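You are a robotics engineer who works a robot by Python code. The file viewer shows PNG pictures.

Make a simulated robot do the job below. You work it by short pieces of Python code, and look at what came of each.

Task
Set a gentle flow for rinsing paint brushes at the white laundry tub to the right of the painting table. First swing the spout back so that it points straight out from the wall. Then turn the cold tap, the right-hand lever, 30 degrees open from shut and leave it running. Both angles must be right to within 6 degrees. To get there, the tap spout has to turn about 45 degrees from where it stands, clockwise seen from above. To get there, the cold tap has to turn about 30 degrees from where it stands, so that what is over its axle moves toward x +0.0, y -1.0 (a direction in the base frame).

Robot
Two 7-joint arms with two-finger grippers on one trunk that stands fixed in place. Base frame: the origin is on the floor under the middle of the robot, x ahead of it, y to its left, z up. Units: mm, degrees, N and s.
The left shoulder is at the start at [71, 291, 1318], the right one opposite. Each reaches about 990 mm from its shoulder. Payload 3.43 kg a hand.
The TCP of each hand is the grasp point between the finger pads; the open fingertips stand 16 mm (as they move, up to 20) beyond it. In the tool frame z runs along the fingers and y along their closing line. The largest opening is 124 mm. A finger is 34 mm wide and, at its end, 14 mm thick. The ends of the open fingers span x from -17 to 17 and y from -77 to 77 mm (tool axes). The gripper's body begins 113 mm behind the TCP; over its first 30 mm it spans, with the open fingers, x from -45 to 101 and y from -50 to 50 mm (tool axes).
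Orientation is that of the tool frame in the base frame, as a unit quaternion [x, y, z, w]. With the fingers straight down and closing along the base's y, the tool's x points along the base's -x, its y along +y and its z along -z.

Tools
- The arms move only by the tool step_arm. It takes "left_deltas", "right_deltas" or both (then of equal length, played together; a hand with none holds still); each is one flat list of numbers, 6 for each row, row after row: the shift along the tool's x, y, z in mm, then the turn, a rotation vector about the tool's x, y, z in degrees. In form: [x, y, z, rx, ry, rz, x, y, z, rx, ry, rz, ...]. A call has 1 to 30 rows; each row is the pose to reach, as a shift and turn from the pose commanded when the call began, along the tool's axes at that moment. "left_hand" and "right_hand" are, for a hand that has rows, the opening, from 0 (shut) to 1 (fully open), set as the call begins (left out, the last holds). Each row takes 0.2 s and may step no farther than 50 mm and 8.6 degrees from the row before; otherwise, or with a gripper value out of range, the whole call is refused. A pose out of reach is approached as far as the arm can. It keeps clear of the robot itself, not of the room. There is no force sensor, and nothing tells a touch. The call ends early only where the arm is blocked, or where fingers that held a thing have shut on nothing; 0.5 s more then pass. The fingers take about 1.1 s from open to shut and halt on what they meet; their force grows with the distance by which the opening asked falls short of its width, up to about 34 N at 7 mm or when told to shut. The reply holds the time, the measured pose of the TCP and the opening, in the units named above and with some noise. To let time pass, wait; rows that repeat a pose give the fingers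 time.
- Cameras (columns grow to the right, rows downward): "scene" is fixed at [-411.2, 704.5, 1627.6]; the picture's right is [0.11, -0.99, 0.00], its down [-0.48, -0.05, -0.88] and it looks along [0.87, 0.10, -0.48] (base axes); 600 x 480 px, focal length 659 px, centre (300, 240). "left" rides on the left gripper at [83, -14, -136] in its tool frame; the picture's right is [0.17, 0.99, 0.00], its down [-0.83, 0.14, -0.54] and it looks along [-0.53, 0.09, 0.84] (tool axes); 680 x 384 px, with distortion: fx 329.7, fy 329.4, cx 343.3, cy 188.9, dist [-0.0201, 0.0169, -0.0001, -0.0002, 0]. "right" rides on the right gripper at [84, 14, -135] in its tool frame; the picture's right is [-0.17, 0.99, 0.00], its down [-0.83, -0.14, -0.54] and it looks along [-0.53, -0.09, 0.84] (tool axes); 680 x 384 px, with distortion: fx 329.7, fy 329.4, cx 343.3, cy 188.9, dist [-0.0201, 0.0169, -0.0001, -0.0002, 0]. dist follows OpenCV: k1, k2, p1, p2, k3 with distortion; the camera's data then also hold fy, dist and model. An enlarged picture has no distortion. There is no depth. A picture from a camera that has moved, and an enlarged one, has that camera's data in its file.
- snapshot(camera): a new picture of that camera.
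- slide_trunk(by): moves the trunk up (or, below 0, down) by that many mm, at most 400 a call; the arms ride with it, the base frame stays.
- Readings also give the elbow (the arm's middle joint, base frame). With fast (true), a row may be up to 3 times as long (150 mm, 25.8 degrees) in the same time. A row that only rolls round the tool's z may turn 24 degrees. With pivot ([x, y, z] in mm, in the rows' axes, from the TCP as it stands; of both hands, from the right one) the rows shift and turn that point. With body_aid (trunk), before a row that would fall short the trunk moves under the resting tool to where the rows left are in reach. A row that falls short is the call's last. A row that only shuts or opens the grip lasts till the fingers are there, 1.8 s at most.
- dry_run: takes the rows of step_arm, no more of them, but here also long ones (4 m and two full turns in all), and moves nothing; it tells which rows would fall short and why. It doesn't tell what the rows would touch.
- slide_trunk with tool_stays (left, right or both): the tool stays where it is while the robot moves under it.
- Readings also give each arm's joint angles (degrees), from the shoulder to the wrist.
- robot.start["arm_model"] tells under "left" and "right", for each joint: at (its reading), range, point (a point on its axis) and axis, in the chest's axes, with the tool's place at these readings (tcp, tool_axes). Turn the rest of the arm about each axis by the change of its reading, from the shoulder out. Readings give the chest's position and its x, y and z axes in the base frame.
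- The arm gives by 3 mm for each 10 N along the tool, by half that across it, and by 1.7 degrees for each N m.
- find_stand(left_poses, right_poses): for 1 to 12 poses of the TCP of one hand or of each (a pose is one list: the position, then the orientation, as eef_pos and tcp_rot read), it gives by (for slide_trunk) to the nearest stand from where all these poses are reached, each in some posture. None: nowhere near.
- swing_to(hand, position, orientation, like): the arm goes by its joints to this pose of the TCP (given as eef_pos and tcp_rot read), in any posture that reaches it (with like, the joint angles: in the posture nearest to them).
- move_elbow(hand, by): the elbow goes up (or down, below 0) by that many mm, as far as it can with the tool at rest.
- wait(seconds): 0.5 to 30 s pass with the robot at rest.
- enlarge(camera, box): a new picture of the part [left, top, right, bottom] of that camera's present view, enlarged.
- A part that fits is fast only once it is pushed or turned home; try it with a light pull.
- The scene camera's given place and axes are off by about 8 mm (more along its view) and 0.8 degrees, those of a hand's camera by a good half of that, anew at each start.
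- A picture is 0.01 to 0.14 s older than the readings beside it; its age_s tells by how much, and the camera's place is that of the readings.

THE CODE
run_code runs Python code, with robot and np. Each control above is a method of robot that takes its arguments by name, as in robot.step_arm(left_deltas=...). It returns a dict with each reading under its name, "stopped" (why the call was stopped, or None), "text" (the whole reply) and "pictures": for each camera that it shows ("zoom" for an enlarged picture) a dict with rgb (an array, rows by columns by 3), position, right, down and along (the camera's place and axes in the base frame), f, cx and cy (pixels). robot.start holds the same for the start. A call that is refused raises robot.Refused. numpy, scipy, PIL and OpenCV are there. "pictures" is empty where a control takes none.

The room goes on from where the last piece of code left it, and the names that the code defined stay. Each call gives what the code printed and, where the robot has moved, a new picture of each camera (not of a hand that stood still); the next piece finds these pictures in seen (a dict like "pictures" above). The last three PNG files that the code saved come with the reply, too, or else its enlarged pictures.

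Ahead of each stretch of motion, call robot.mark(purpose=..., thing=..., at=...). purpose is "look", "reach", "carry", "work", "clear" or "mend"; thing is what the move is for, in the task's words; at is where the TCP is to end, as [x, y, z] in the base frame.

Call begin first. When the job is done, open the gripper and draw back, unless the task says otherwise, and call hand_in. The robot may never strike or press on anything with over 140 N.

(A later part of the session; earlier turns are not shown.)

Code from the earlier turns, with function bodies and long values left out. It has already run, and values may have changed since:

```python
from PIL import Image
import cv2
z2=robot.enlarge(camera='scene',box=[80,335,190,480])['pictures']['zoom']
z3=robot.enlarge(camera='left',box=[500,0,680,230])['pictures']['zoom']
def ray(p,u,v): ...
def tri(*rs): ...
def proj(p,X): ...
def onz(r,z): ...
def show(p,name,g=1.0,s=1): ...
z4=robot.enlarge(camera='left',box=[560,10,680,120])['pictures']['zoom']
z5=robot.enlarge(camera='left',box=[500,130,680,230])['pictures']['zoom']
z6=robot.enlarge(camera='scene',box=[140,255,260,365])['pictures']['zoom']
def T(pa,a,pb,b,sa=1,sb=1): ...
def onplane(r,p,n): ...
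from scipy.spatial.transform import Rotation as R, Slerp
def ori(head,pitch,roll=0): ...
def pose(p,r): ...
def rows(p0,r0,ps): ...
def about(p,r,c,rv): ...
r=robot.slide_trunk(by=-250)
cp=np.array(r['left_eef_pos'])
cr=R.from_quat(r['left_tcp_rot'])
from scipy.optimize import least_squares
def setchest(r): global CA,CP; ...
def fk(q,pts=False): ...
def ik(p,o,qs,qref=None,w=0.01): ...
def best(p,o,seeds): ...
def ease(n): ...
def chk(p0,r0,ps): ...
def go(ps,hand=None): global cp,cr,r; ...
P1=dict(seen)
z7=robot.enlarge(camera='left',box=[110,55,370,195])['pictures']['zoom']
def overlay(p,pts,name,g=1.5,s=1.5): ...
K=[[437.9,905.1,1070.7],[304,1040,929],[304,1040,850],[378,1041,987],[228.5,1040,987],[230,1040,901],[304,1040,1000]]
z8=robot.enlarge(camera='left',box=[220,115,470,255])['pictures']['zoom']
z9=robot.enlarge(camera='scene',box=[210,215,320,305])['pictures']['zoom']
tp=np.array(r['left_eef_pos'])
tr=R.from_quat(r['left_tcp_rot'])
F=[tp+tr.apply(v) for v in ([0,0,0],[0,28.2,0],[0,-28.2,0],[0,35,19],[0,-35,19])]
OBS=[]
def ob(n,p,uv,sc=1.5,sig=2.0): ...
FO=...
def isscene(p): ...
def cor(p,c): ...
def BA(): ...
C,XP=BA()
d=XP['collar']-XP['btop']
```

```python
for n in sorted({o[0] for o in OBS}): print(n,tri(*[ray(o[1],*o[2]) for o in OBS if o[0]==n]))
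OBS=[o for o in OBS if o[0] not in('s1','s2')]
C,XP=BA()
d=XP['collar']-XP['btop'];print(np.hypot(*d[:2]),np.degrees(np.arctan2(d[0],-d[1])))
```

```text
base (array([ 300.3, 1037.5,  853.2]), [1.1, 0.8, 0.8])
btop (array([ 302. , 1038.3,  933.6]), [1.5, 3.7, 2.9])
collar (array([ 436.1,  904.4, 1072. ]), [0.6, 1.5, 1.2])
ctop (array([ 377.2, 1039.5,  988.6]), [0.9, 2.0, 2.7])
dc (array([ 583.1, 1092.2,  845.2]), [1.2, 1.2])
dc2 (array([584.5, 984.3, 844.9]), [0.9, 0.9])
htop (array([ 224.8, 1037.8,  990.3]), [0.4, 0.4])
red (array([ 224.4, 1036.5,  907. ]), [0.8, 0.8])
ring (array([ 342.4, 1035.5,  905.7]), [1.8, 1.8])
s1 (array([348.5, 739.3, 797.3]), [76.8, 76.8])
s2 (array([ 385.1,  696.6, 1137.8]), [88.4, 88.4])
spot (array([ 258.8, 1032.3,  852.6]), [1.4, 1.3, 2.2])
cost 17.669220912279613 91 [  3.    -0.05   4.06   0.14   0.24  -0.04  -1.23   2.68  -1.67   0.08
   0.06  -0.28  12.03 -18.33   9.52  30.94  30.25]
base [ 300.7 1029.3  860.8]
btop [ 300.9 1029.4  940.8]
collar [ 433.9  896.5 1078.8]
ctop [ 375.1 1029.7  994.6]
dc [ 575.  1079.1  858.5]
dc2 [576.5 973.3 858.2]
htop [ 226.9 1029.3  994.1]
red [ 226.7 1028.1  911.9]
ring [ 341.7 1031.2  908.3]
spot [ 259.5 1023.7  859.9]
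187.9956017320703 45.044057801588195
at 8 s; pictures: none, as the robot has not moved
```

```python
def line(p1,r1_,n,p0=None,r0=None):
    p0=cp if p0 is None else p0;r0=cr if r0 is None else r0
    sl=Slerp([0,1],R.concatenate([r0,r1_]))
    return [(p0+(np.array(p1)-p0)*t,sl(min(t,1))) for t in ease(n)]
robot.mark(purpose='reach',thing='tap spout',at=[434,903,1095])
go(line([434,903,1095.],ori(88,25),5))
z10=robot.enlarge(camera='left',box=[220,90,470,230])['pictures']['zoom']
z11=robot.enlarge(camera='scene',box=[190,215,300,305])['pictures']['zoom']
tp2=np.array(r['left_eef_pos']);tr2=R.from_quat(r['left_tcp_rot'])
overlay(cor(z10,C),[tp2,XP['collar'],XP['collar']+[0,0,17]],'a.png');overlay(cor(z11,C),[tp2],'b.png',2)
```

```text
{'stopped': None, 'time_s': 9.0, 'left_eef_pos': [439.0, 903.1, 1092.7], 'left_tcp_rot': [0.607, 0.586, 0.383, -0.376], 'left_gripper_width': 56.5, 'left_joint angles': [33.6, 136.8, -18.2, 96.5, -69.7, -20.7, 9.2], 'left_elbow': [177.5, 562.0, 1340.1], 'chest position': [105.4, 0.5, 1084.3]}
err [ 5.   0.1 -2.3] [-0.06  0.44  0.26]
514 394
455 491
472 422
321 467
at 9 s; pictures: scene, left, a.png, b.png
```

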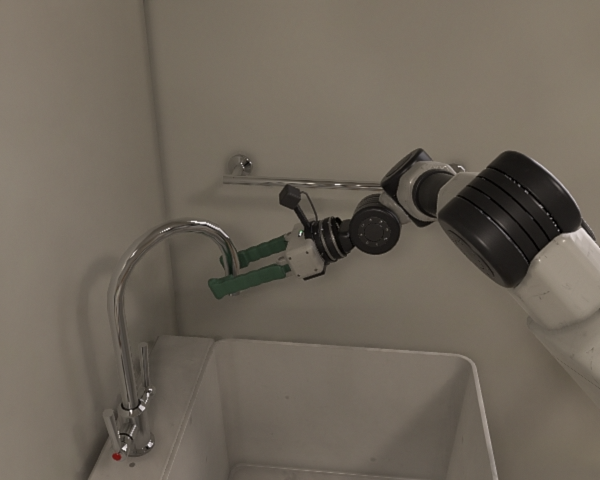

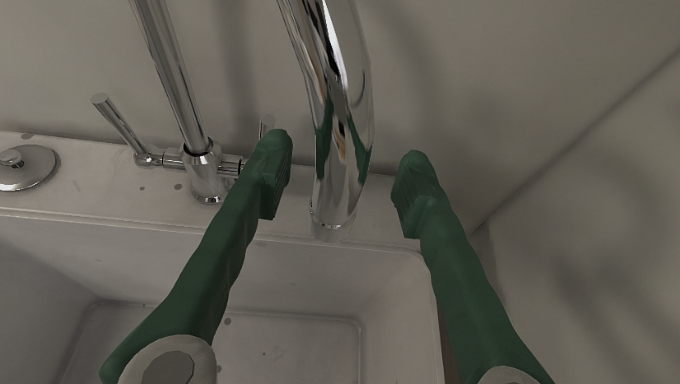

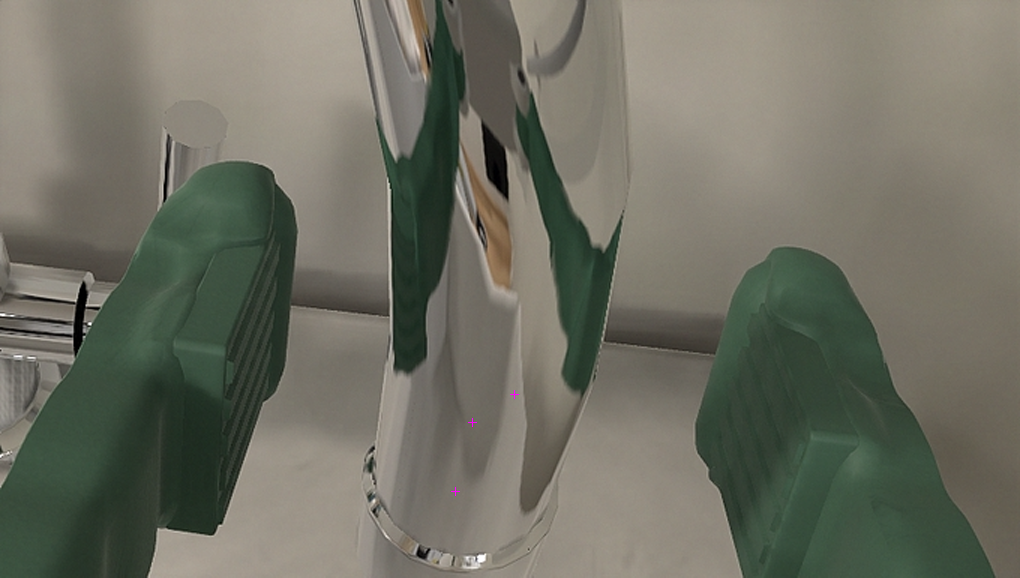

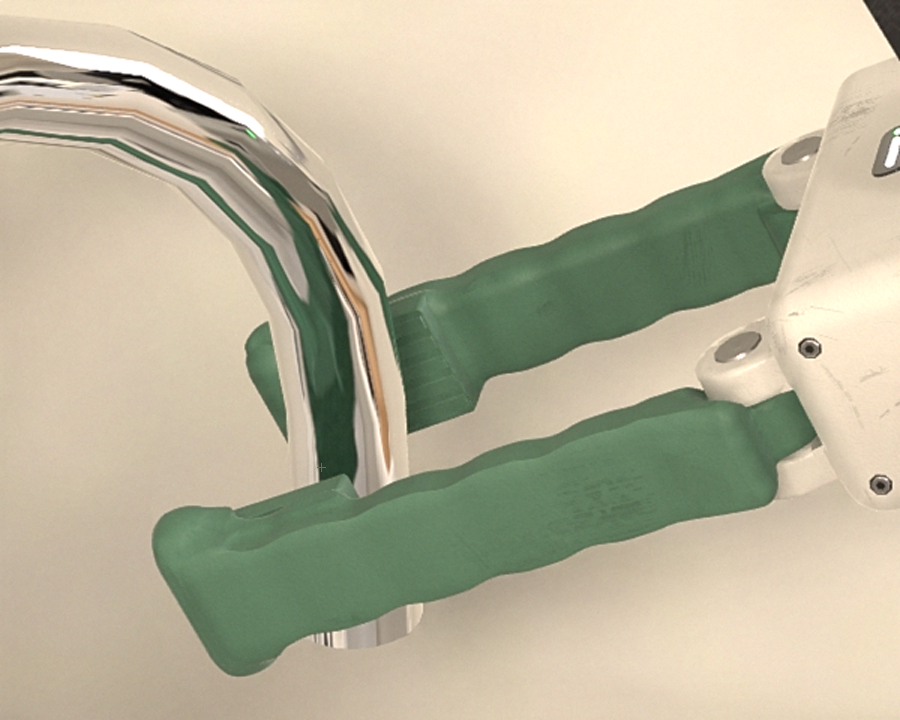

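```python
cp=tp2.copy();cr=tr2
robot.mark(purpose='reach',thing='tap spout',at=[434.5,900.5,1094])
go(line([434.5,900.5,1094.],ori(88,25),3),19.5)
AX=np.array([301,1029.5,0])
if r['stopped'] is None and r['left_gripper_width']<28:
    robot.mark(purpose='work',thing='tap spout',at=[302,845,1094])
    ps=[]
    for t in ease(14):
        a=np.radians(45*(1-t));hd=88-10*t
        ps.append((AX+[188*np.sin(a),-188*np.cos(a),1094]+3.7*np.array([np.cos(np.radians(hd)),np.sin(np.radians(hd)),0]),ori(hd,25)))
    go(ps)
```

```text
{'stopped': None, 'time_s': 10.0, 'left_eef_pos': [433.3, 899.4, 1094.1], 'left_tcp_rot': [0.608, 0.584, 0.389, -0.371], 'left_gripper_width': 19.0, 'left_joint angles': [35.5, 136.7, -19.1, 98.4, -69.5, -21.6, 9.6], 'left_elbow': [166.7, 562.5, 1341.4], 'chest position': [106.5, -0.1, 1082.7]}
err [-1.2 -1.1  0.1] [ 0.04 -0.19 -0.42]
{'stopped': None, 'time_s': 13.2, 'left_eef_pos': [298.1, 846.4, 1093.7], 'left_tcp_rot': [0.655, 0.529, 0.42, -0.338], 'left_gripper_width': 19.0, 'left_joint angles': [76.6, 140.3, -39.6, 126.4, -69.6, -30.0, -2.3], 'left_elbow': [-30.5, 555.3, 1312.2], 'chest position': [106.4, -0.1, 1083.1]}
err [-3.7  1.3 -0.3] [ 0.24 -0.14 -0.21]
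at 13 s; pictures: scene, left
```

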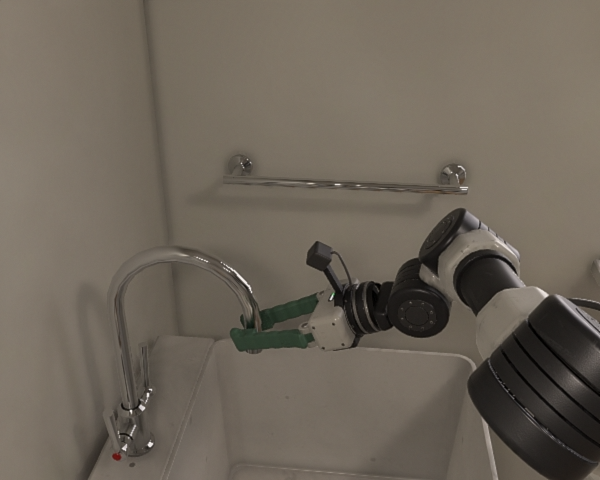

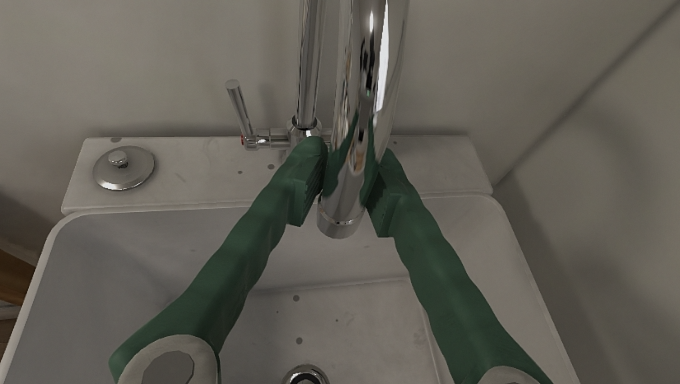

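```python
P3=dict(seen)
z12=robot.enlarge(camera='left',box=[170,70,470,245])['pictures']['zoom']
z13=robot.enlarge(camera='scene',box=[90,235,290,395])['pictures']['zoom']
tips=[AX+[188*np.sin(a),-188*np.cos(a),1078.8] for a in np.radians([-3,0,3])]
overlay(cor(z12,C),tips+[XP[k] for k in('btop','htop','red','spot')],'a.png')
def arch(a):
    a=np.radians(a);return [AX+[(94-94*np.cos(t))*np.sin(a),-(94-94*np.cos(t))*np.cos(a),1110+94*np.sin(t)] for t in np.linspace(0,np.pi,7)]
overlay(cor(z13,C),arch(0),'b.png')
pl=cor(P3['left'],C)
for a,b in [((86,137.5),(467,135)),((100,209),(470,194))]:
    A,B=onz(ray(pl,*a),858),onz(ray(pl,*b),858);print(A.round(),B.round(),np.degrees(np.arctan2(B[1]-A[1],B[0]-A[0])))
```

```text
541 447
602 446
661 441
462 174
225 48
253 231
350 322
118 338
138 208
239 114
395 86
560 133
684 243
732 379
[  27. 1079.  858.] [ 572. 1082.  858.] 0.33346310535041723
[ 66. 972. 858.] [537. 972. 858.] -0.049080025585737236
at 13 s; pictures: a.png, b.png
```

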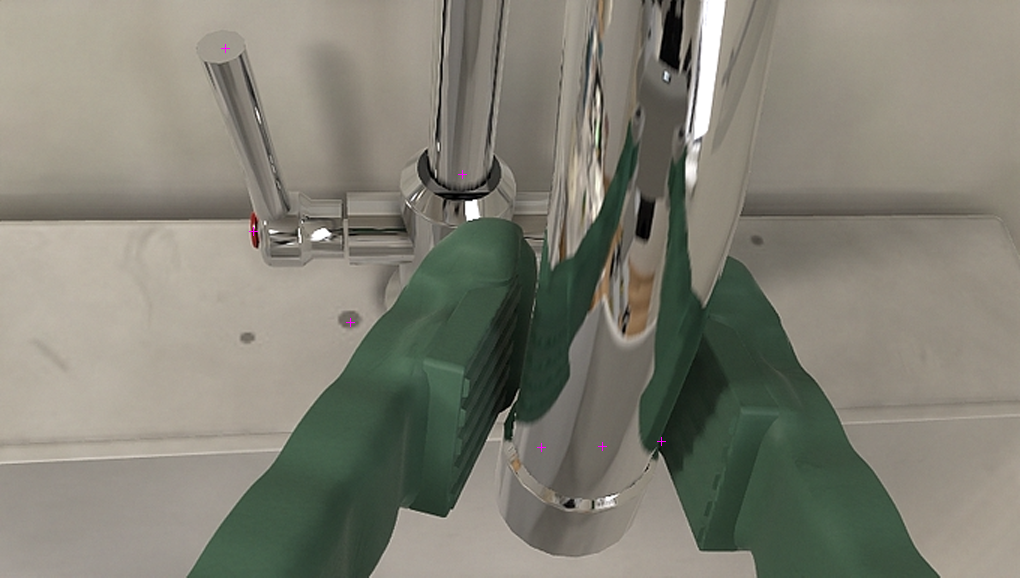

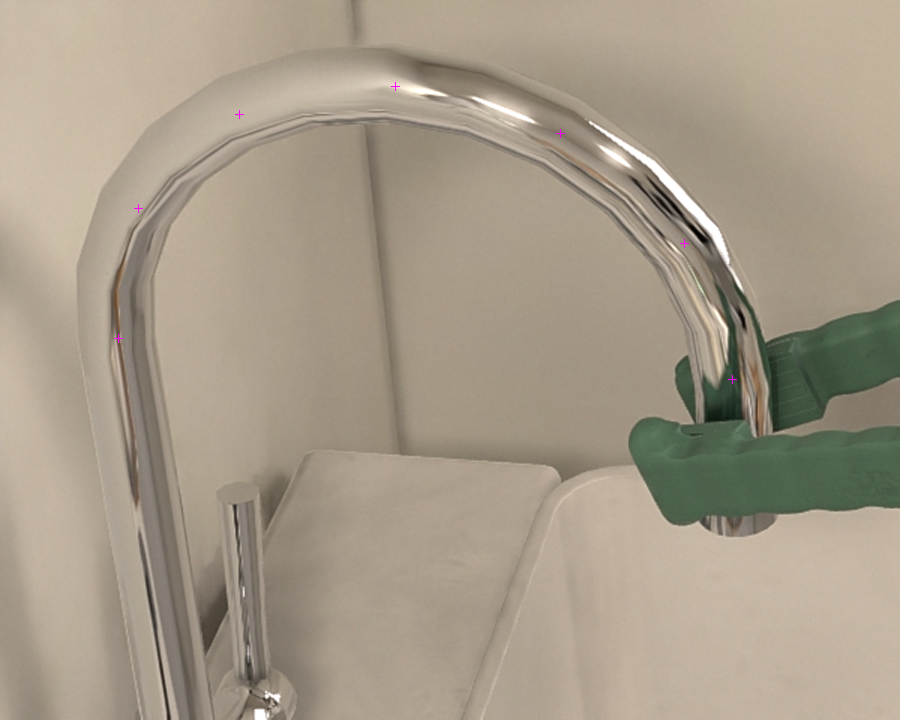

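```python
from scipy.interpolate import CubicSpline
cp=np.array(r['left_eef_pos']);cr=R.from_quat(r['left_tcp_rot'])
a=np.radians(-1)
SP=[AX+[(94-94*np.cos(t))*np.sin(a),-(94-94*np.cos(t))*np.cos(a),1112+94*np.sin(t)] for t in np.linspace(0,np.pi,40)]+[AX+[0,0,z] for z in range(940,1112,6)]+[AX+[188*np.sin(a),-188,z] for z in range(1060,1112,4)]
SP=np.array(SP)
def clear(p,o,w):
    L=o.inv().apply(SP-p);out=[]
    for lo,hi in [((-17,w/2,-113),(17,w/2+22,20)),((-17,-w/2-22,-113),(17,-w/2,20)),((-45,-50,-165),(110,50,-113)),((-55,-60,-300),(55,60,-165))]:
        out.append(np.linalg.norm(np.maximum(0,np.maximum(lo-L,L-hi)),axis=1).min()-12.5)
    return np.round(out)
HUB=np.array([370,1029.5,911.])
lo_=ori(104,30);l1=(np.array([374,1029.6,977.])+4*lo_.apply([0,0,1]),lo_);l2=about(*l1,HUB,[30,0,0])
pl_=l1[0]-55*lo_.apply([0,0,1])
back=line([289,802,1099.],ori(78,25),3)
W=np.array([[289,802,1099,78,25],[335,793,1096,83,25],[390,832,1082,89,26],[400,910,1046,97,28],[*pl_,104,30]],float)
u=np.r_[0,np.cumsum(np.linalg.norm(np.diff(W[:,:3],axis=0),axis=1))];cs=CubicSpline(u/u[-1],W,bc_type='natural')
way=[(cs(t)[:3],ori(*cs(t)[3:])) for t in ease(13)]
for p,o in back+way+[l1]+[about(*l1,HUB,[k,0,0]) for k in (10,20,30)]: print(p.round(),clear(p,o,44))
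print(chk(cp,cr,back+way))
print(robot.dry_run(left_deltas=rows(cp,cr,back+way+[l1]+[about(*l1,HUB,[k,0,0]) for k in (10,20,30,34)]))['text'])
```

```text
[ 295.  833. 1095.] [  9.  10.  93. 145.]
[ 292.  815. 1097.] [  9.  10. 110. 162.]
[ 289.  802. 1099.] [ 14.  15. 123. 175.]
[ 302.  798. 1098.] [ 26.   7. 124. 177.]
[ 320.  793. 1097.] [ 42.   6. 126. 178.]
[ 341.  794. 1095.] [ 60.   5. 123. 176.]
[ 363.  804. 1091.] [ 78.  13. 114. 165.]
[ 383.  822. 1085.] [ 96.  30. 100. 149.]
[ 397.  846. 1077.] [108.  42.  85. 130.]
[ 402.  871. 1065.] [115.  49.  69. 109.]
[ 401.  897. 1053.] [118.  52.  55.  88.]
[ 399.  920. 1040.] [120.  54.  46.  69.]
[ 395.  942. 1029.] [113.  56.  44.  55.]
[ 391.  960. 1018.] [101.  55.  45.  47.]
[ 387.  975. 1009.] [92. 42. 46. 45.]
[ 385.  987. 1002.] [87. 32. 48. 46.]
[ 373. 1033.  975.] [80. 14. 46. 46.]
[ 373. 1022.  975.] [77. 11. 52. 39.]
[ 373. 1011.  972.] [75. 12. 39. 34.]
[ 373. 1000.  968.] [75. 18. 32. 51.]
(np.float64(28.28909954961114), np.float64(2.710831867529481))
every row is in reach
at 13 s; pictures: scene
```

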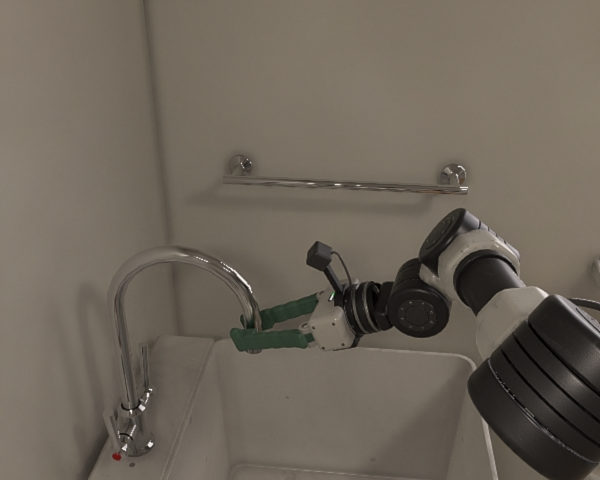

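```python
robot.mark(purpose='clear',thing='tap spout',at=[287,792,1099])
go([(cp,cr)],42)
go(line([287,792,1099.],ori(78,25),3))
W=np.array([[287,792,1099,78,25],[338,777,1096,83,25],[396,822,1082,89,26],[403,910,1046,97,28],[*pl_,104,30]],float)
u=np.r_[0,np.cumsum(np.linalg.norm(np.diff(W[:,:3],axis=0),axis=1))];cs=CubicSpline(u/u[-1],W,bc_type='natural')
way=[(cs(t)[:3],ori(*cs(t)[3:])) for t in ease(13)]
print([clear(p,o,42).min() for p,o in way])
robot.mark(purpose='reach',thing='cold tap',at=[373,1033,975])
go(way)
z14=robot.enlarge(camera='left',box=[170,60,470,230])['pictures']['zoom']
overlay(cor(z14,C),[XP[k] for k in('btop','ctop','ring')]+[HUB,[374,1029.6,977]],'a.png')
```

```text
{'stopped': None, 'time_s': 13.9, 'left_eef_pos': [298.4, 846.3, 1093.6], 'left_tcp_rot': [0.656, 0.528, 0.42, -0.338], 'left_gripper_width': 42.5, 'left_joint angles': [76.9, 140.3, -39.7, 126.5, -69.3, -30.0, -2.8], 'left_elbow': [-32.3, 552.4, 1308.7], 'chest position': [106.2, -0.1, 1083.1]}
err [ 0.3 -0.1 -0.1] [ 0.01  0.09 -0.14]
{'stopped': None, 'time_s': 15.0, 'left_eef_pos': [288.1, 792.0, 1099.7], 'left_tcp_rot': [0.657, 0.53, 0.416, -0.339], 'left_gripper_width': 42.5, 'left_joint angles': [73.6, 145.3, -33.9, 135.6, -74.4, -25.8, 8.6], 'left_elbow': [-31.3, 527.0, 1338.5], 'chest position': [106.4, -0.2, 1083.0]}
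err [1.1 0.  0.7] [-0.05  0.27 -0.05]
[np.float64(18.0), np.float64(21.0), np.float64(22.0), np.float64(25.0), np.float64(35.0), np.float64(48.0), np.float64(54.0), np.float64(57.0), np.float64(50.0), np.float64(45.0), np.float64(46.0), np.float64(43.0), np.float64(33.0)]
{'stopped': None, 'time_s': 18.0, 'left_eef_pos': [384.1, 985.0, 1003.5], 'left_tcp_rot': [0.536, 0.682, 0.304, -0.394], 'left_gripper_width': 42.5, 'left_joint angles': [20.1, 128.0, -19.4, 77.4, -68.9, -14.8, 11.4], 'left_elbow': [224.5, 600.5, 1278.2], 'chest position': [106.3, -0.1, 1083.1]}
err [-0.6 -1.7  1. ] [-0.41  0.35 -0.07]
251 256
615 218
429 388
538 430
594 276
at 18 s; pictures: scene, left, a.png
```

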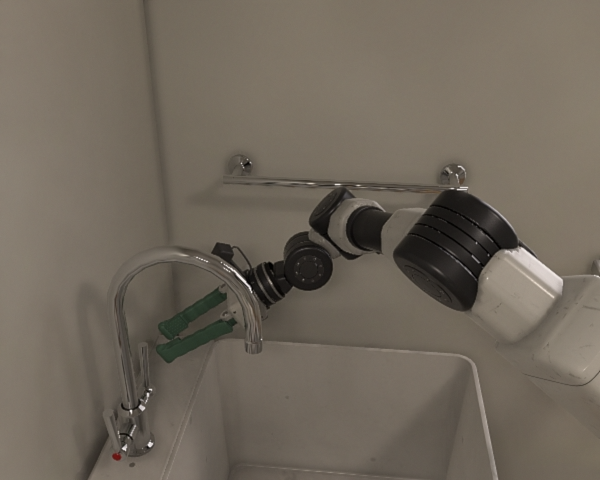

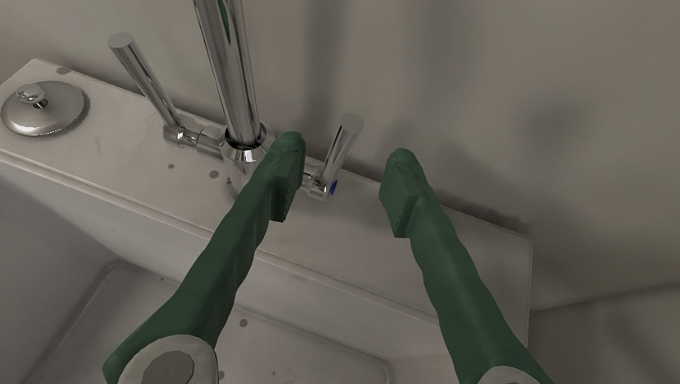

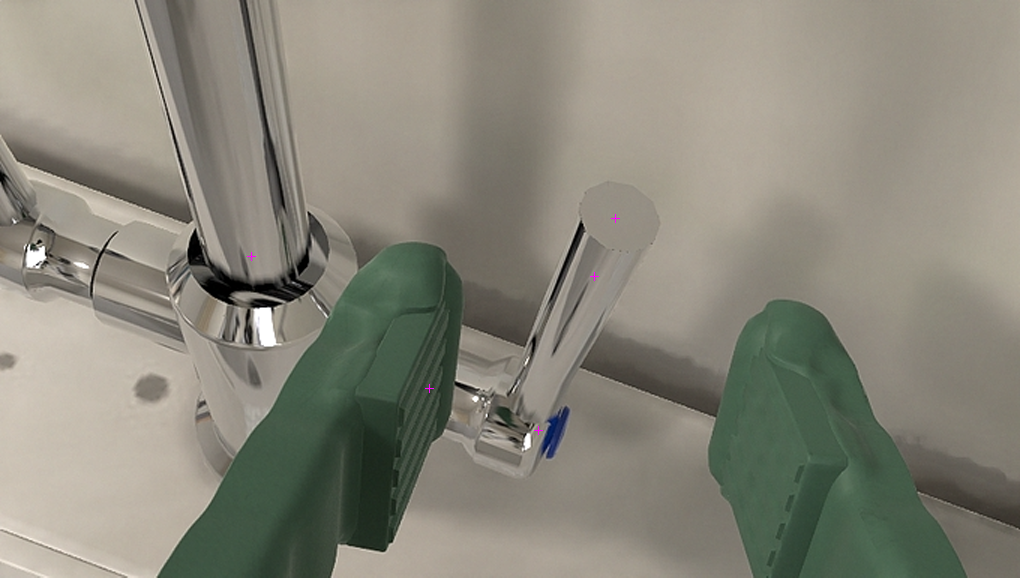

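```python
P4=dict(seen)
ob('ctop',z14,(619,216));ob('btop',z14,(258,255));ob('blue',z14,(558,433));ob('blue',z4,(755,449));ob('spot',z14,(151,387))
ob('htop',z12,(220,47));ob('red',z12,(254,230));ob('spot',z12,(349,319));ob('btop',z12,(459,173));ob('htop',P4['left'],(120.5,40),1,1)
C,XP=BA()
```

```text
cost 22.28086035981681 111 [ 2.830e+00  1.700e-01 -2.600e+00  1.400e-01  2.000e-01  8.000e-02
 -1.520e+00  1.790e+00 -1.100e+00  3.000e-02  1.700e-01 -1.600e-01
  1.209e+01 -1.703e+01  1.089e+01  3.106e+01  3.034e+01]
base [ 300.7 1032.8  858.1]
blue [ 374.2 1034.6  905.4]
btop [ 300.9 1032.8  938.3]
collar [ 434.3  898.2 1077.6]
ctop [ 375.3 1032.7  992.7]
dc [ 576.6 1082.8  856. ]
dc2 [578.  976.1 855.7]
htop [ 226.4 1033.   991.7]
red [ 226.4 1031.7  909.1]
ring [ 341.9 1033.6  907.1]
spot [ 259.5 1028.   856.5]
at 18 s; pictures: none, as the robot has not moved
```

```python
cp=np.array(r['left_eef_pos']);cr=R.from_quat(r['left_tcp_rot'])
HUB=np.array([370,1033,907.5])
l1=(np.array([374.2,1032.8,976.])+3*lo_.apply([0,0,1]),lo_)
robot.mark(purpose='reach',thing='cold tap',at=[float(v) for v in l1[0]])
go(line(*l1,4))
if r['stopped'] is None and np.linalg.norm(np.array(r['left_eef_pos'])-cp)<3:
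    go([(cp,cr)],6)
z15=robot.enlarge(camera='left',box=[190,100,490,270])['pictures']['zoom']
z16=robot.enlarge(camera='scene',box=[90,320,210,430])['pictures']['zoom']
overlay(cor(z15,C),[XP[k] for k in('btop','ctop','blue')],'a.png');overlay(cor(z16,C),[XP[k] for k in('btop','ctop','blue')],'b.png',2)
```

```text
{'stopped': None, 'time_s': 19.3, 'left_eef_pos': [373.6, 1034.8, 974.2], 'left_tcp_rot': [0.533, 0.682, 0.31, -0.394], 'left_gripper_width': 42.5, 'left_joint angles': [15.5, 123.3, -20.3, 68.5, -61.8, -15.0, 6.5], 'left_elbow': [228.8, 618.4, 1243.9], 'chest position': [106.3, -0.1, 1083.1]}
err [ 0.  -0.5 -0.3] [ 0.19 -0.12 -0.11]
{'stopped': None, 'time_s': 20.1, 'left_eef_pos': [368.6, 1036.6, 973.6], 'left_tcp_rot': [0.533, 0.682, 0.309, -0.395], 'left_gripper_width': 7.4, 'left_joint angles': [15.7, 123.2, -20.6, 68.7, -61.9, -15.2, 6.4], 'left_elbow': [228.3, 619.4, 1243.1], 'chest position': [103.9, -0.6, 1085.5]}
err [-5.   1.3 -0.9] [ 0.18  0.02 -0.03]
114 251
578 244
490 454
327 552
403 160
435 446
at 20 s; pictures: scene, left, a.png, b.png
```

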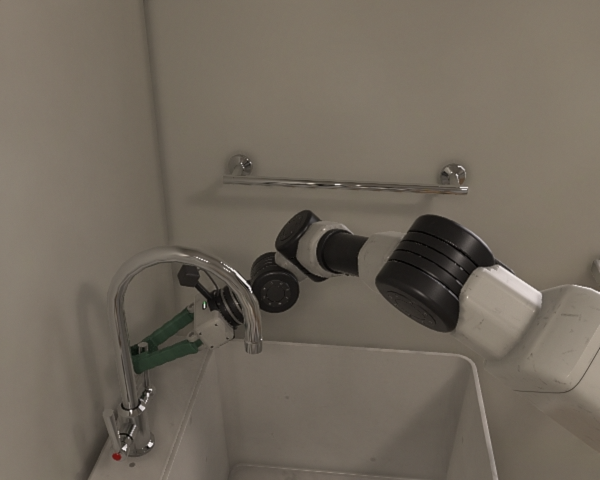

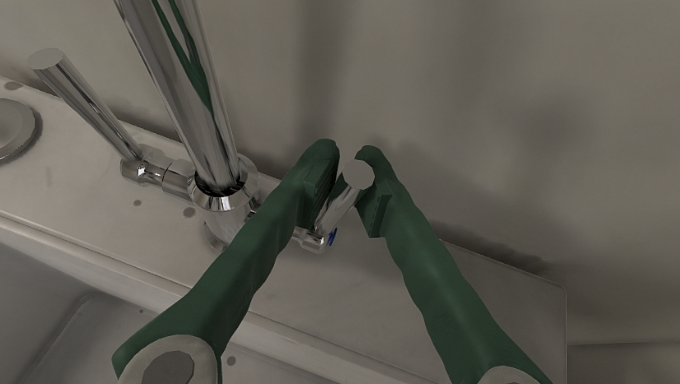

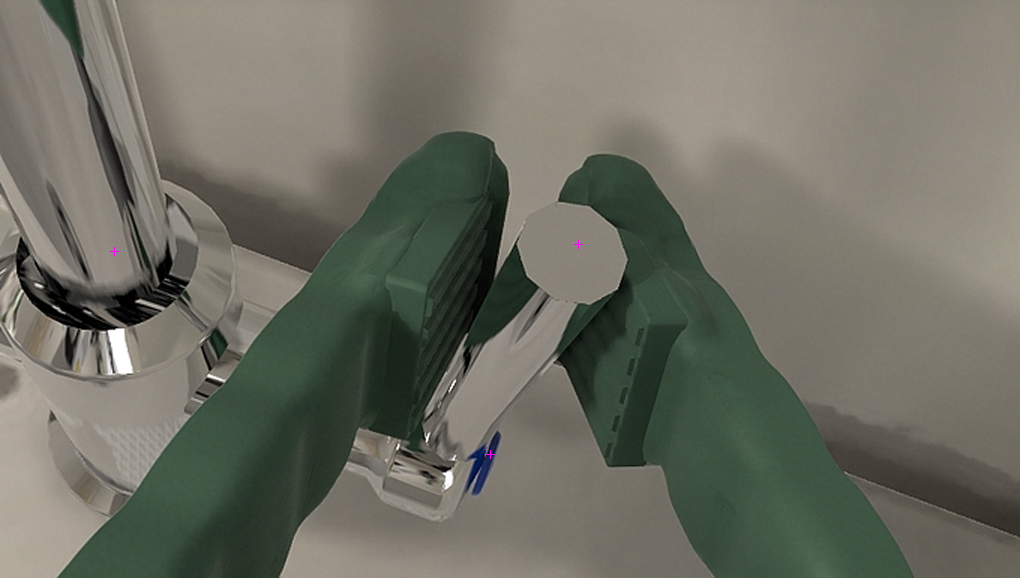

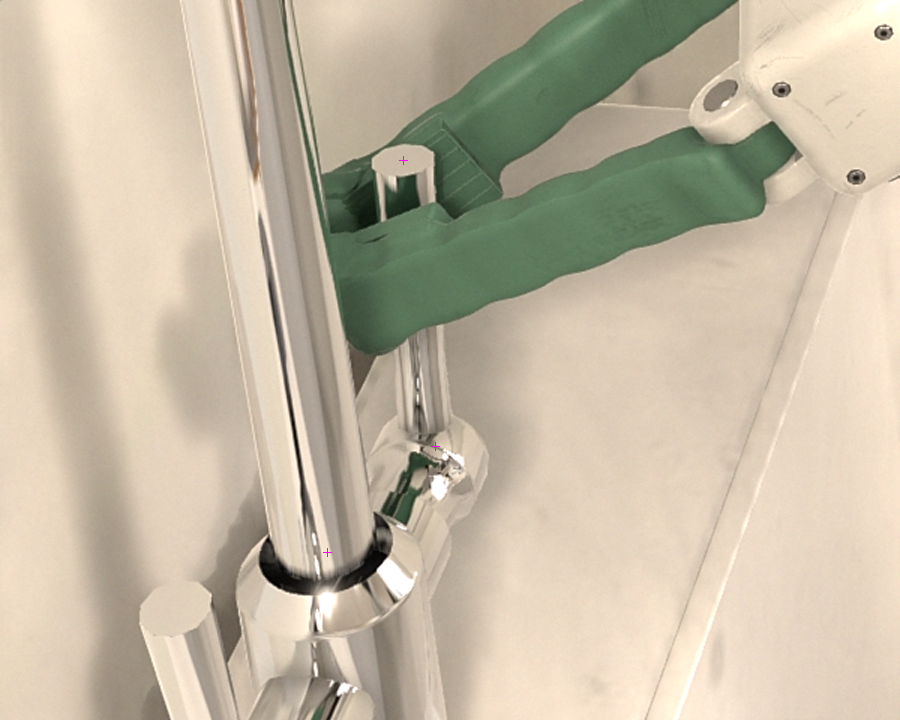

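```python
rr=robot.snapshot(camera='left');print(rr['text'])
tp5=np.array(r['left_eef_pos']);tr5=R.from_quat(r['left_tcp_rot'])
pz=cor(z15,C)
for n,uv,x in [('L top',(427,288),12),('R top',(647,324),12),('L bot',(407,440),-12),('R bot',(610,466),-12)]:
    X=onplane(ray(pz,uv[0]/1.5,uv[1]/1.5),tp5+tr5.apply([x,0,0]),tr5.apply([1,0,0]));print(n,tr5.inv().apply(X-tp5).round(1))
X=onz(ray(pz,572/1.5,253/1.5),992.7);print(X,tr5.inv().apply(X-tp5))
A=onz(ray(pz,518/1.5,245/1.5),992.7);B=onz(ray(pz,627/1.5,261/1.5),992.7);print(np.linalg.norm(A-B))
X=onz(ray(pz,535/1.5,322/1.5),976);print(X,tr5.inv().apply(X-tp5))
z17=robot.enlarge(camera='left',box=[285,170,405,250])['pictures']['zoom'];print(z17['position'],z15['position'])
overlay(z17,[],'a.png',2.2)
```

```text
taken
L top [ 12.  -12.9 -26.8]
R top [ 12.   13.7 -27.8]
L bot [-12.  -12.5 -26.1]
R bot [-12.   14.5 -26.1]
[ 374.96573626 1031.1640829   992.7       ] [ 13.18061737   4.87295406 -15.40803159]
14.206815728665445
[ 373.5591475  1028.73225653  976.        ] [-2.31160206  2.91413477 -8.85544159]
[ 375.   958.6 1114.2] [ 375.   958.6 1114.2]
at 20 s; pictures: a.png
```

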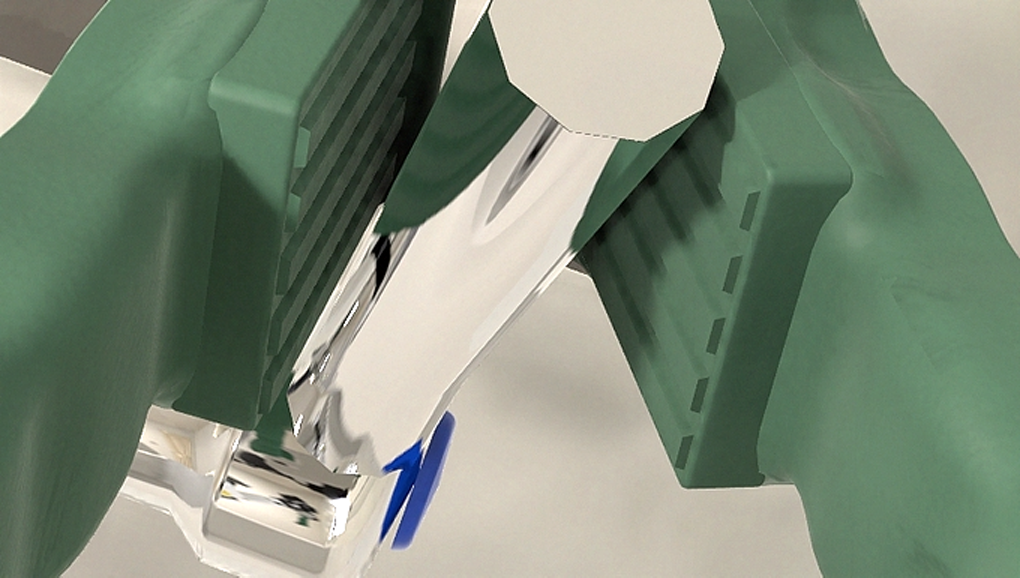

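```python
cp=tp5.copy();cr=tr5
ps=[(cp+[2.5,0,0],cr)]+[about(cp+[3,0,0],cr,HUB,[30*t,0,0]) for t in ease(10)]
robot.mark(purpose='work',thing='cold tap',at=[float(v) for v in ps[-1][0]])
go(ps,2)
def levtop(a): return about(XP['ctop'],cr,HUB,[a,0,0])[0]
z18=robot.enlarge(camera='left',box=[170,120,530,324])['pictures']['zoom']
z19=robot.enlarge(camera='scene',box=[100,320,220,430])['pictures']['zoom']
K=[XP[k] for k in('btop','blue')]+[levtop(a) for a in(24,30,36)]
overlay(cor(z18,C),K,'a.png');overlay(cor(z19,C),K,'b.png',1.8)
```

```text
{'stopped': None, 'time_s': 22.6, 'left_eef_pos': [370.3, 1006.0, 967.9], 'left_tcp_rot': [0.411, 0.575, 0.474, -0.525], 'left_gripper_width': 6.3, 'left_joint angles': [-8.2, 126.5, -15.4, 78.7, -76.0, -41.8, 47.6], 'left_elbow': [305.2, 606.8, 1198.9], 'chest position': [103.4, 0.6, 1084.3]}
err [-1.3  2.9  1.4] [0.5  0.55 0.29]
186 127
462 349
548 127
531 171
513 221
262 552
369 446
483 195
517 211
550 230
at 23 s; pictures: scene, left, a.png, b.png
```

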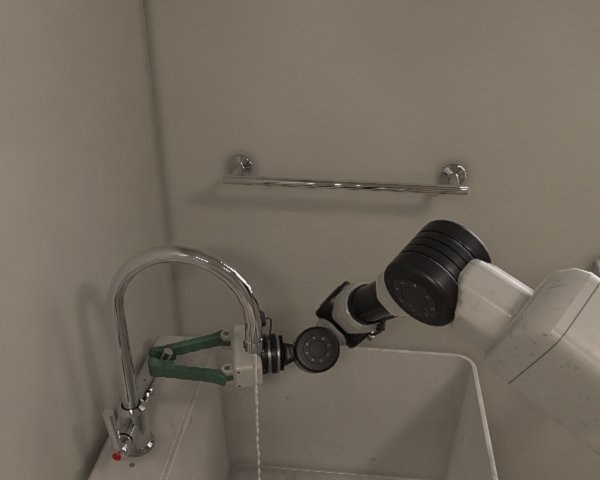

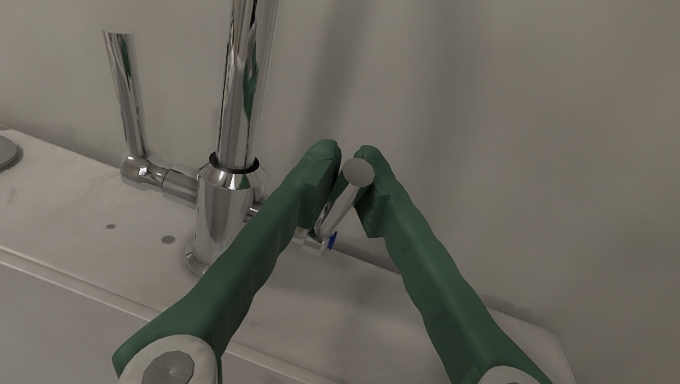

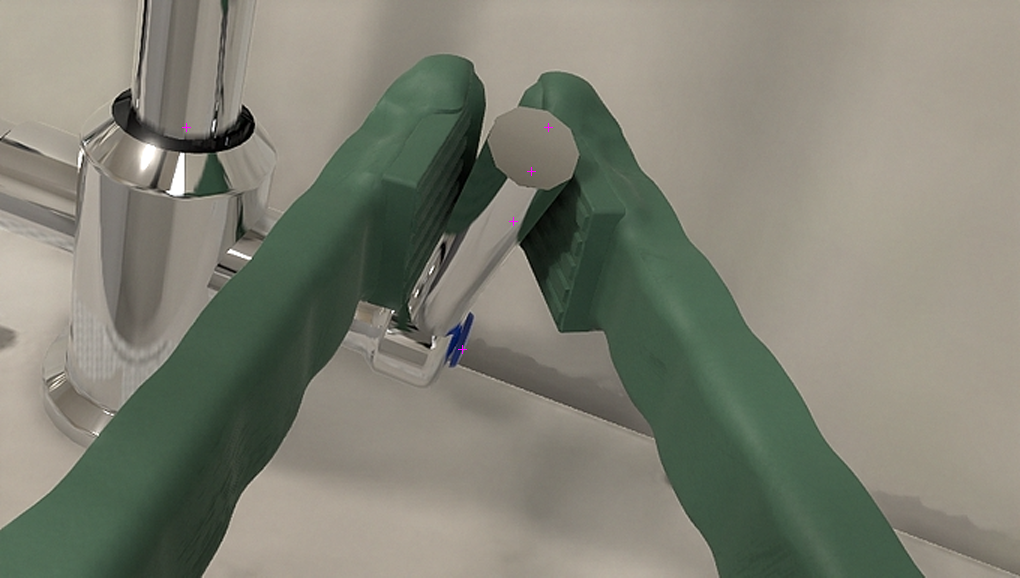

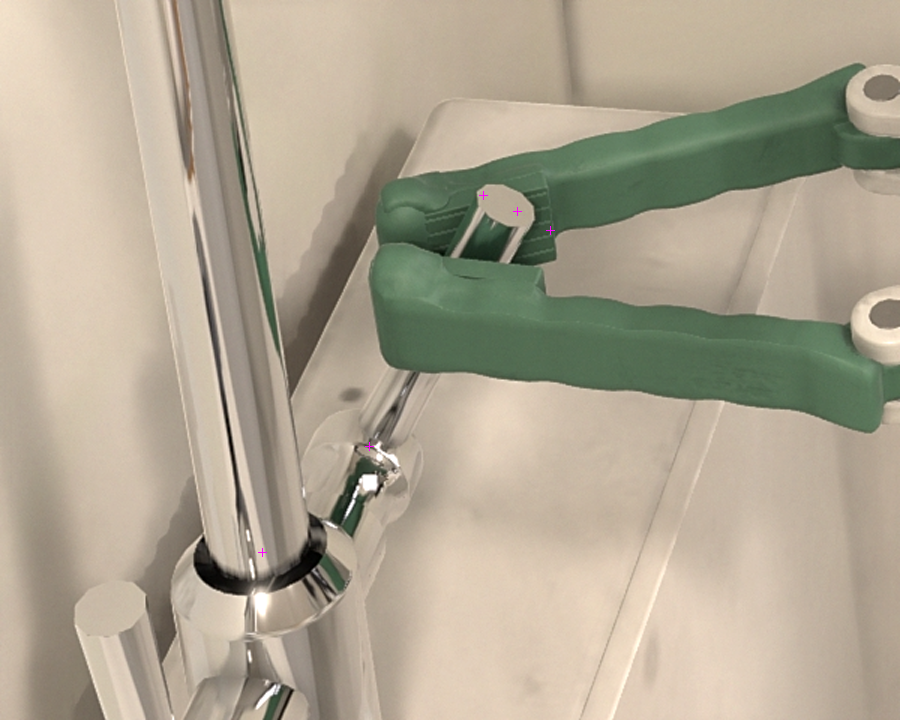

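```python
ps=[about(cp,cr,HUB,[2,0,0])]
robot.mark(purpose='work',thing='cold tap',at=[float(v) for v in ps[-1][0]])
go(ps)
zt=cr.apply([0,0,1])
Wp=np.array([cp,cp-50*zt,[408,875,985],[420,770,1040]]);u=np.r_[0,np.cumsum(np.linalg.norm(np.diff(Wp,axis=0),axis=1))];u/=u[-1]
cs=CubicSpline(u,Wp,bc_type='natural');sl=Slerp([0,u[1],1],R.concatenate([cr,Slerp([0,1],R.concatenate([cr,ori(78,30)]))(0.15),ori(78,30)]))
out=[(cs(t),sl(min(t,1))) for t in ease(11)]
print([clear(p,o,38).min() for p,o in out],chk(cp,cr,out))
print([(p-245*o.apply([0,0,1])).round().tolist() for p,o in out])
dr=robot.dry_run(left_deltas=rows(cp,cr,out))['text'];print(dr)
if dr.startswith('every'):
    robot.mark(purpose='clear',thing='cold tap',at=[420,770,1040])
    go([(cp,cr)],38)
    go(out)
```

```text
{'stopped': None, 'time_s': 23.2, 'left_eef_pos': [369.7, 1003.4, 968.2], 'left_tcp_rot': [0.401, 0.568, 0.482, -0.533], 'left_gripper_width': 6.3, 'left_joint angles': [-11.6, 127.7, -15.4, 78.2, -77.0, -41.3, 51.5], 'left_elbow': [315.9, 601.6, 1193.0], 'chest position': [103.0, 0.5, 1084.6]}
err [-1.9  2.4  2.7] [0.38 0.56 0.59]
[np.float64(28.0), np.float64(26.0), np.float64(30.0), np.float64(39.0), np.float64(53.0), np.float64(66.0), np.float64(72.0), np.float64(74.0), np.float64(77.0), np.float64(80.0), np.float64(84.0)] (np.float64(28.84895175757416), np.float64(4.9430868984295895))
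[[421.0, 746.0, 964.0], [419.0, 726.0, 971.0], [416.0, 703.0, 982.0], [413.0, 678.0, 1001.0], [410.0, 654.0, 1024.0], [406.0, 632.0, 1051.0], [400.0, 612.0, 1078.0], [393.0, 595.0, 1104.0], [386.0, 581.0, 1128.0], [380.0, 570.0, 1148.0], [376.0, 562.0, 1162.0]]
every row is in reach
{'stopped': None, 'time_s': 24.1, 'left_eef_pos': [377.4, 1000.3, 964.6], 'left_tcp_rot': [0.404, 0.57, 0.489, -0.522], 'left_gripper_width': 38.1, 'left_joint angles': [-10.9, 127.8, -15.2, 79.1, -76.6, -41.7, 52.1], 'left_elbow': [316.0, 599.9, 1194.3], 'chest position': [102.7, -0.7, 1084.8]}
err [ 5.8 -0.7 -0.9] [ 0.04 -0.43 -0.55]
{'stopped': None, 'time_s': 26.7, 'left_eef_pos': [424.6, 767.3, 1041.7], 'left_tcp_rot': [0.672, 0.544, 0.391, -0.315], 'left_gripper_width': 38.1, 'left_joint angles': [40.1, 141.4, -16.3, 125.7, -72.4, -22.0, 26.1], 'left_elbow': [145.6, 538.9, 1366.2], 'chest position': [103.6, 0.4, 1084.2]}
err [ 4.6 -2.7  1.7] [ 0.26 -0.18 -0.09]
at 27 s; pictures: scene, left
```

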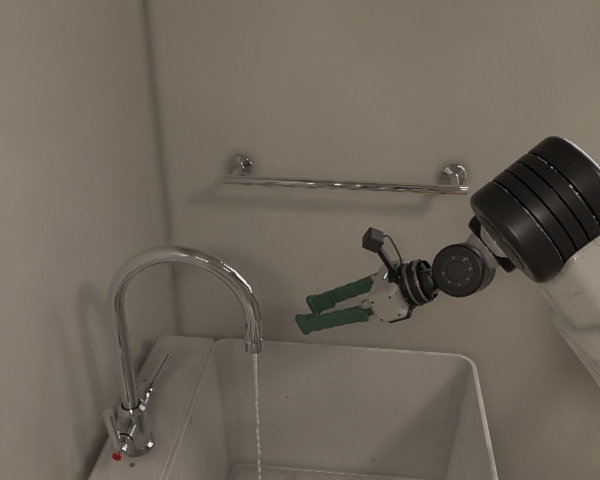

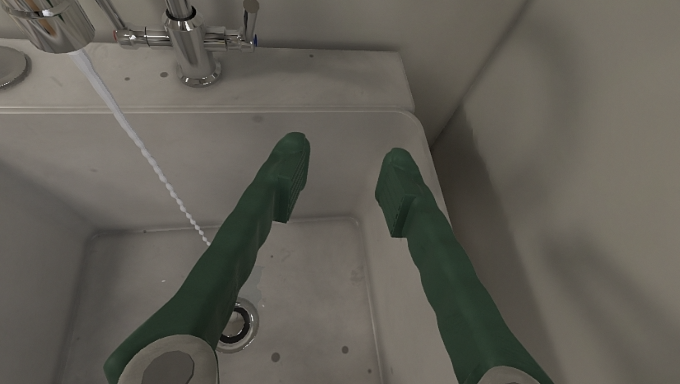

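```python
z20=robot.enlarge(camera='scene',box=[90,335,210,470])['pictures']['zoom']
z21=robot.enlarge(camera='scene',box=[205,295,305,375])['pictures']['zoom']
z22=robot.enlarge(camera='left',box=[0,0,280,100])['pictures']['zoom']
tips=[[300.9+189.5*np.sin(a),1032.8-189.5*np.cos(a),1077.6] for a in np.radians([-6,0,6])]
K=[XP['htop']]+[levtop(a) for a in(24,30,36)]
overlay(cor(z20,C),K,'a.png',1.8);overlay(cor(z21,C),tips,'b.png',1.8);overlay(cor(z22,C),K[1:]+tips,'c.png',1.6)
```

```text
226 414
530 79
558 92
585 107
404 465
434 385
449 307
909 4
910 39
912 77
-38 -1
163 17
358 23
at 27 s; pictures: a.png, b.png, c.png
```

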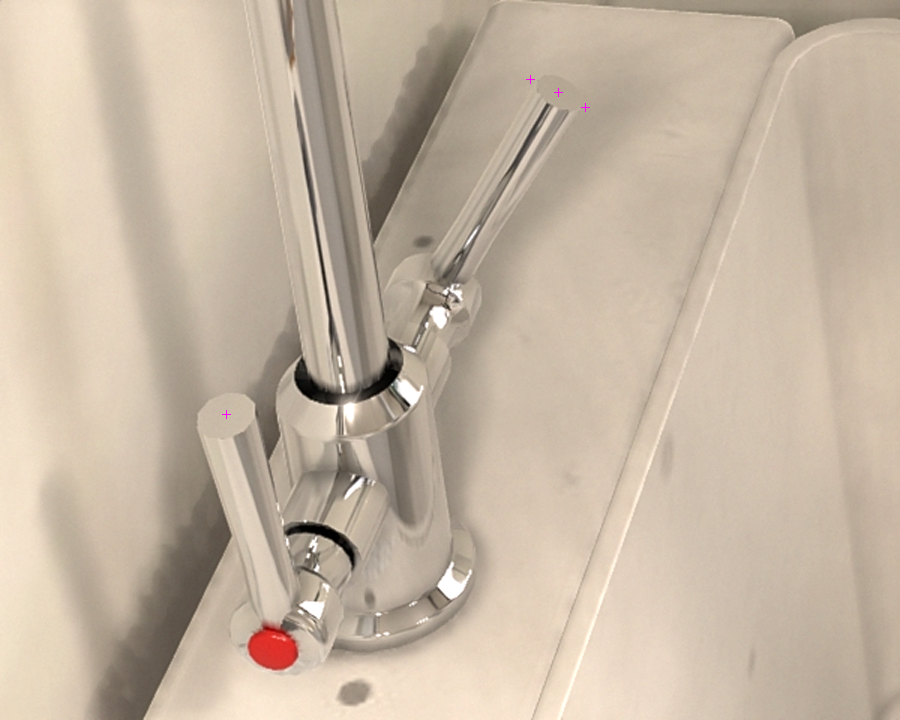

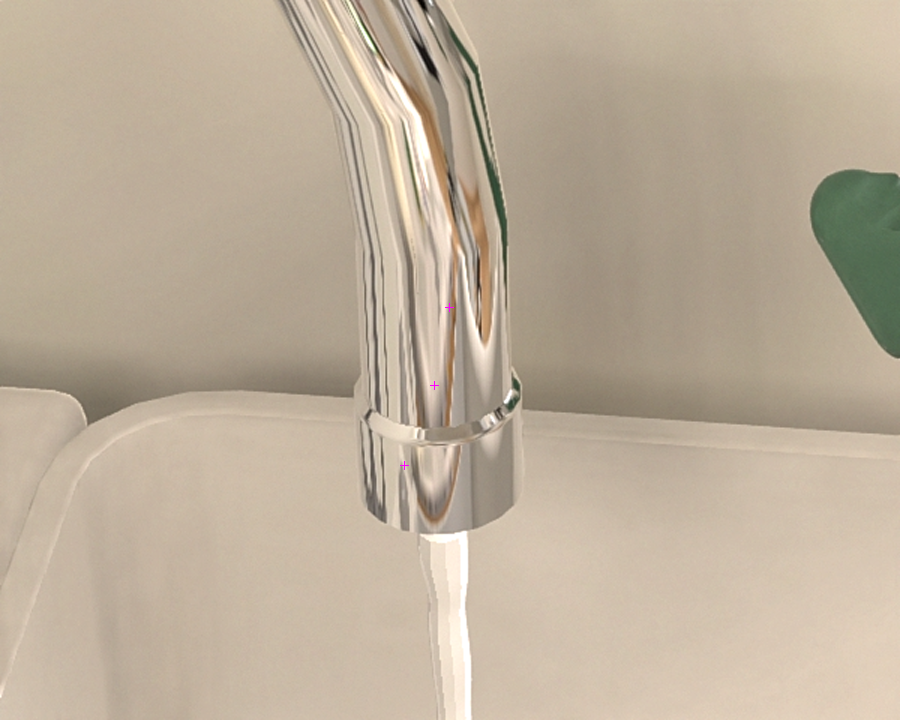

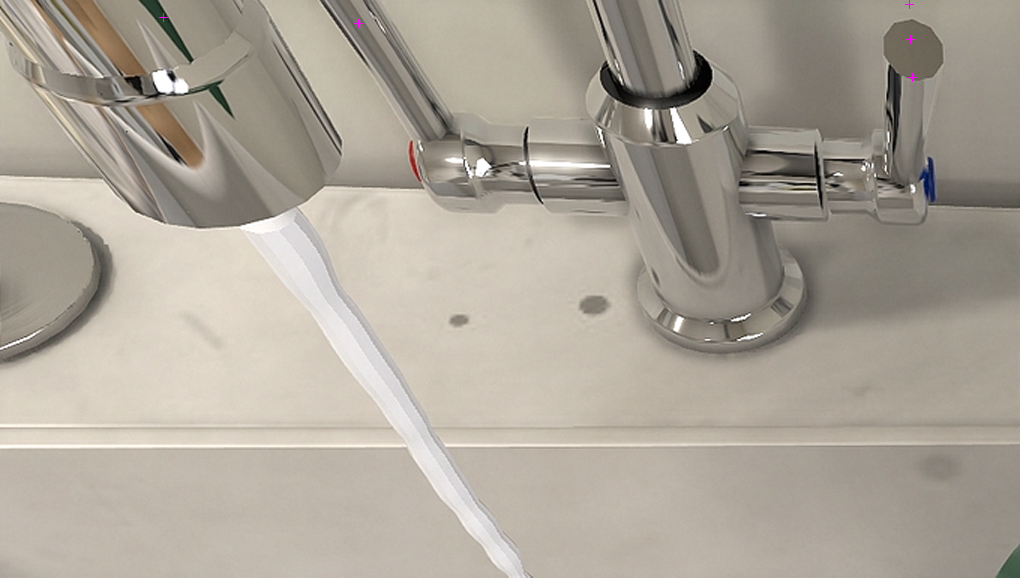

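Request:
hand_in()

```text
Handed in.
```

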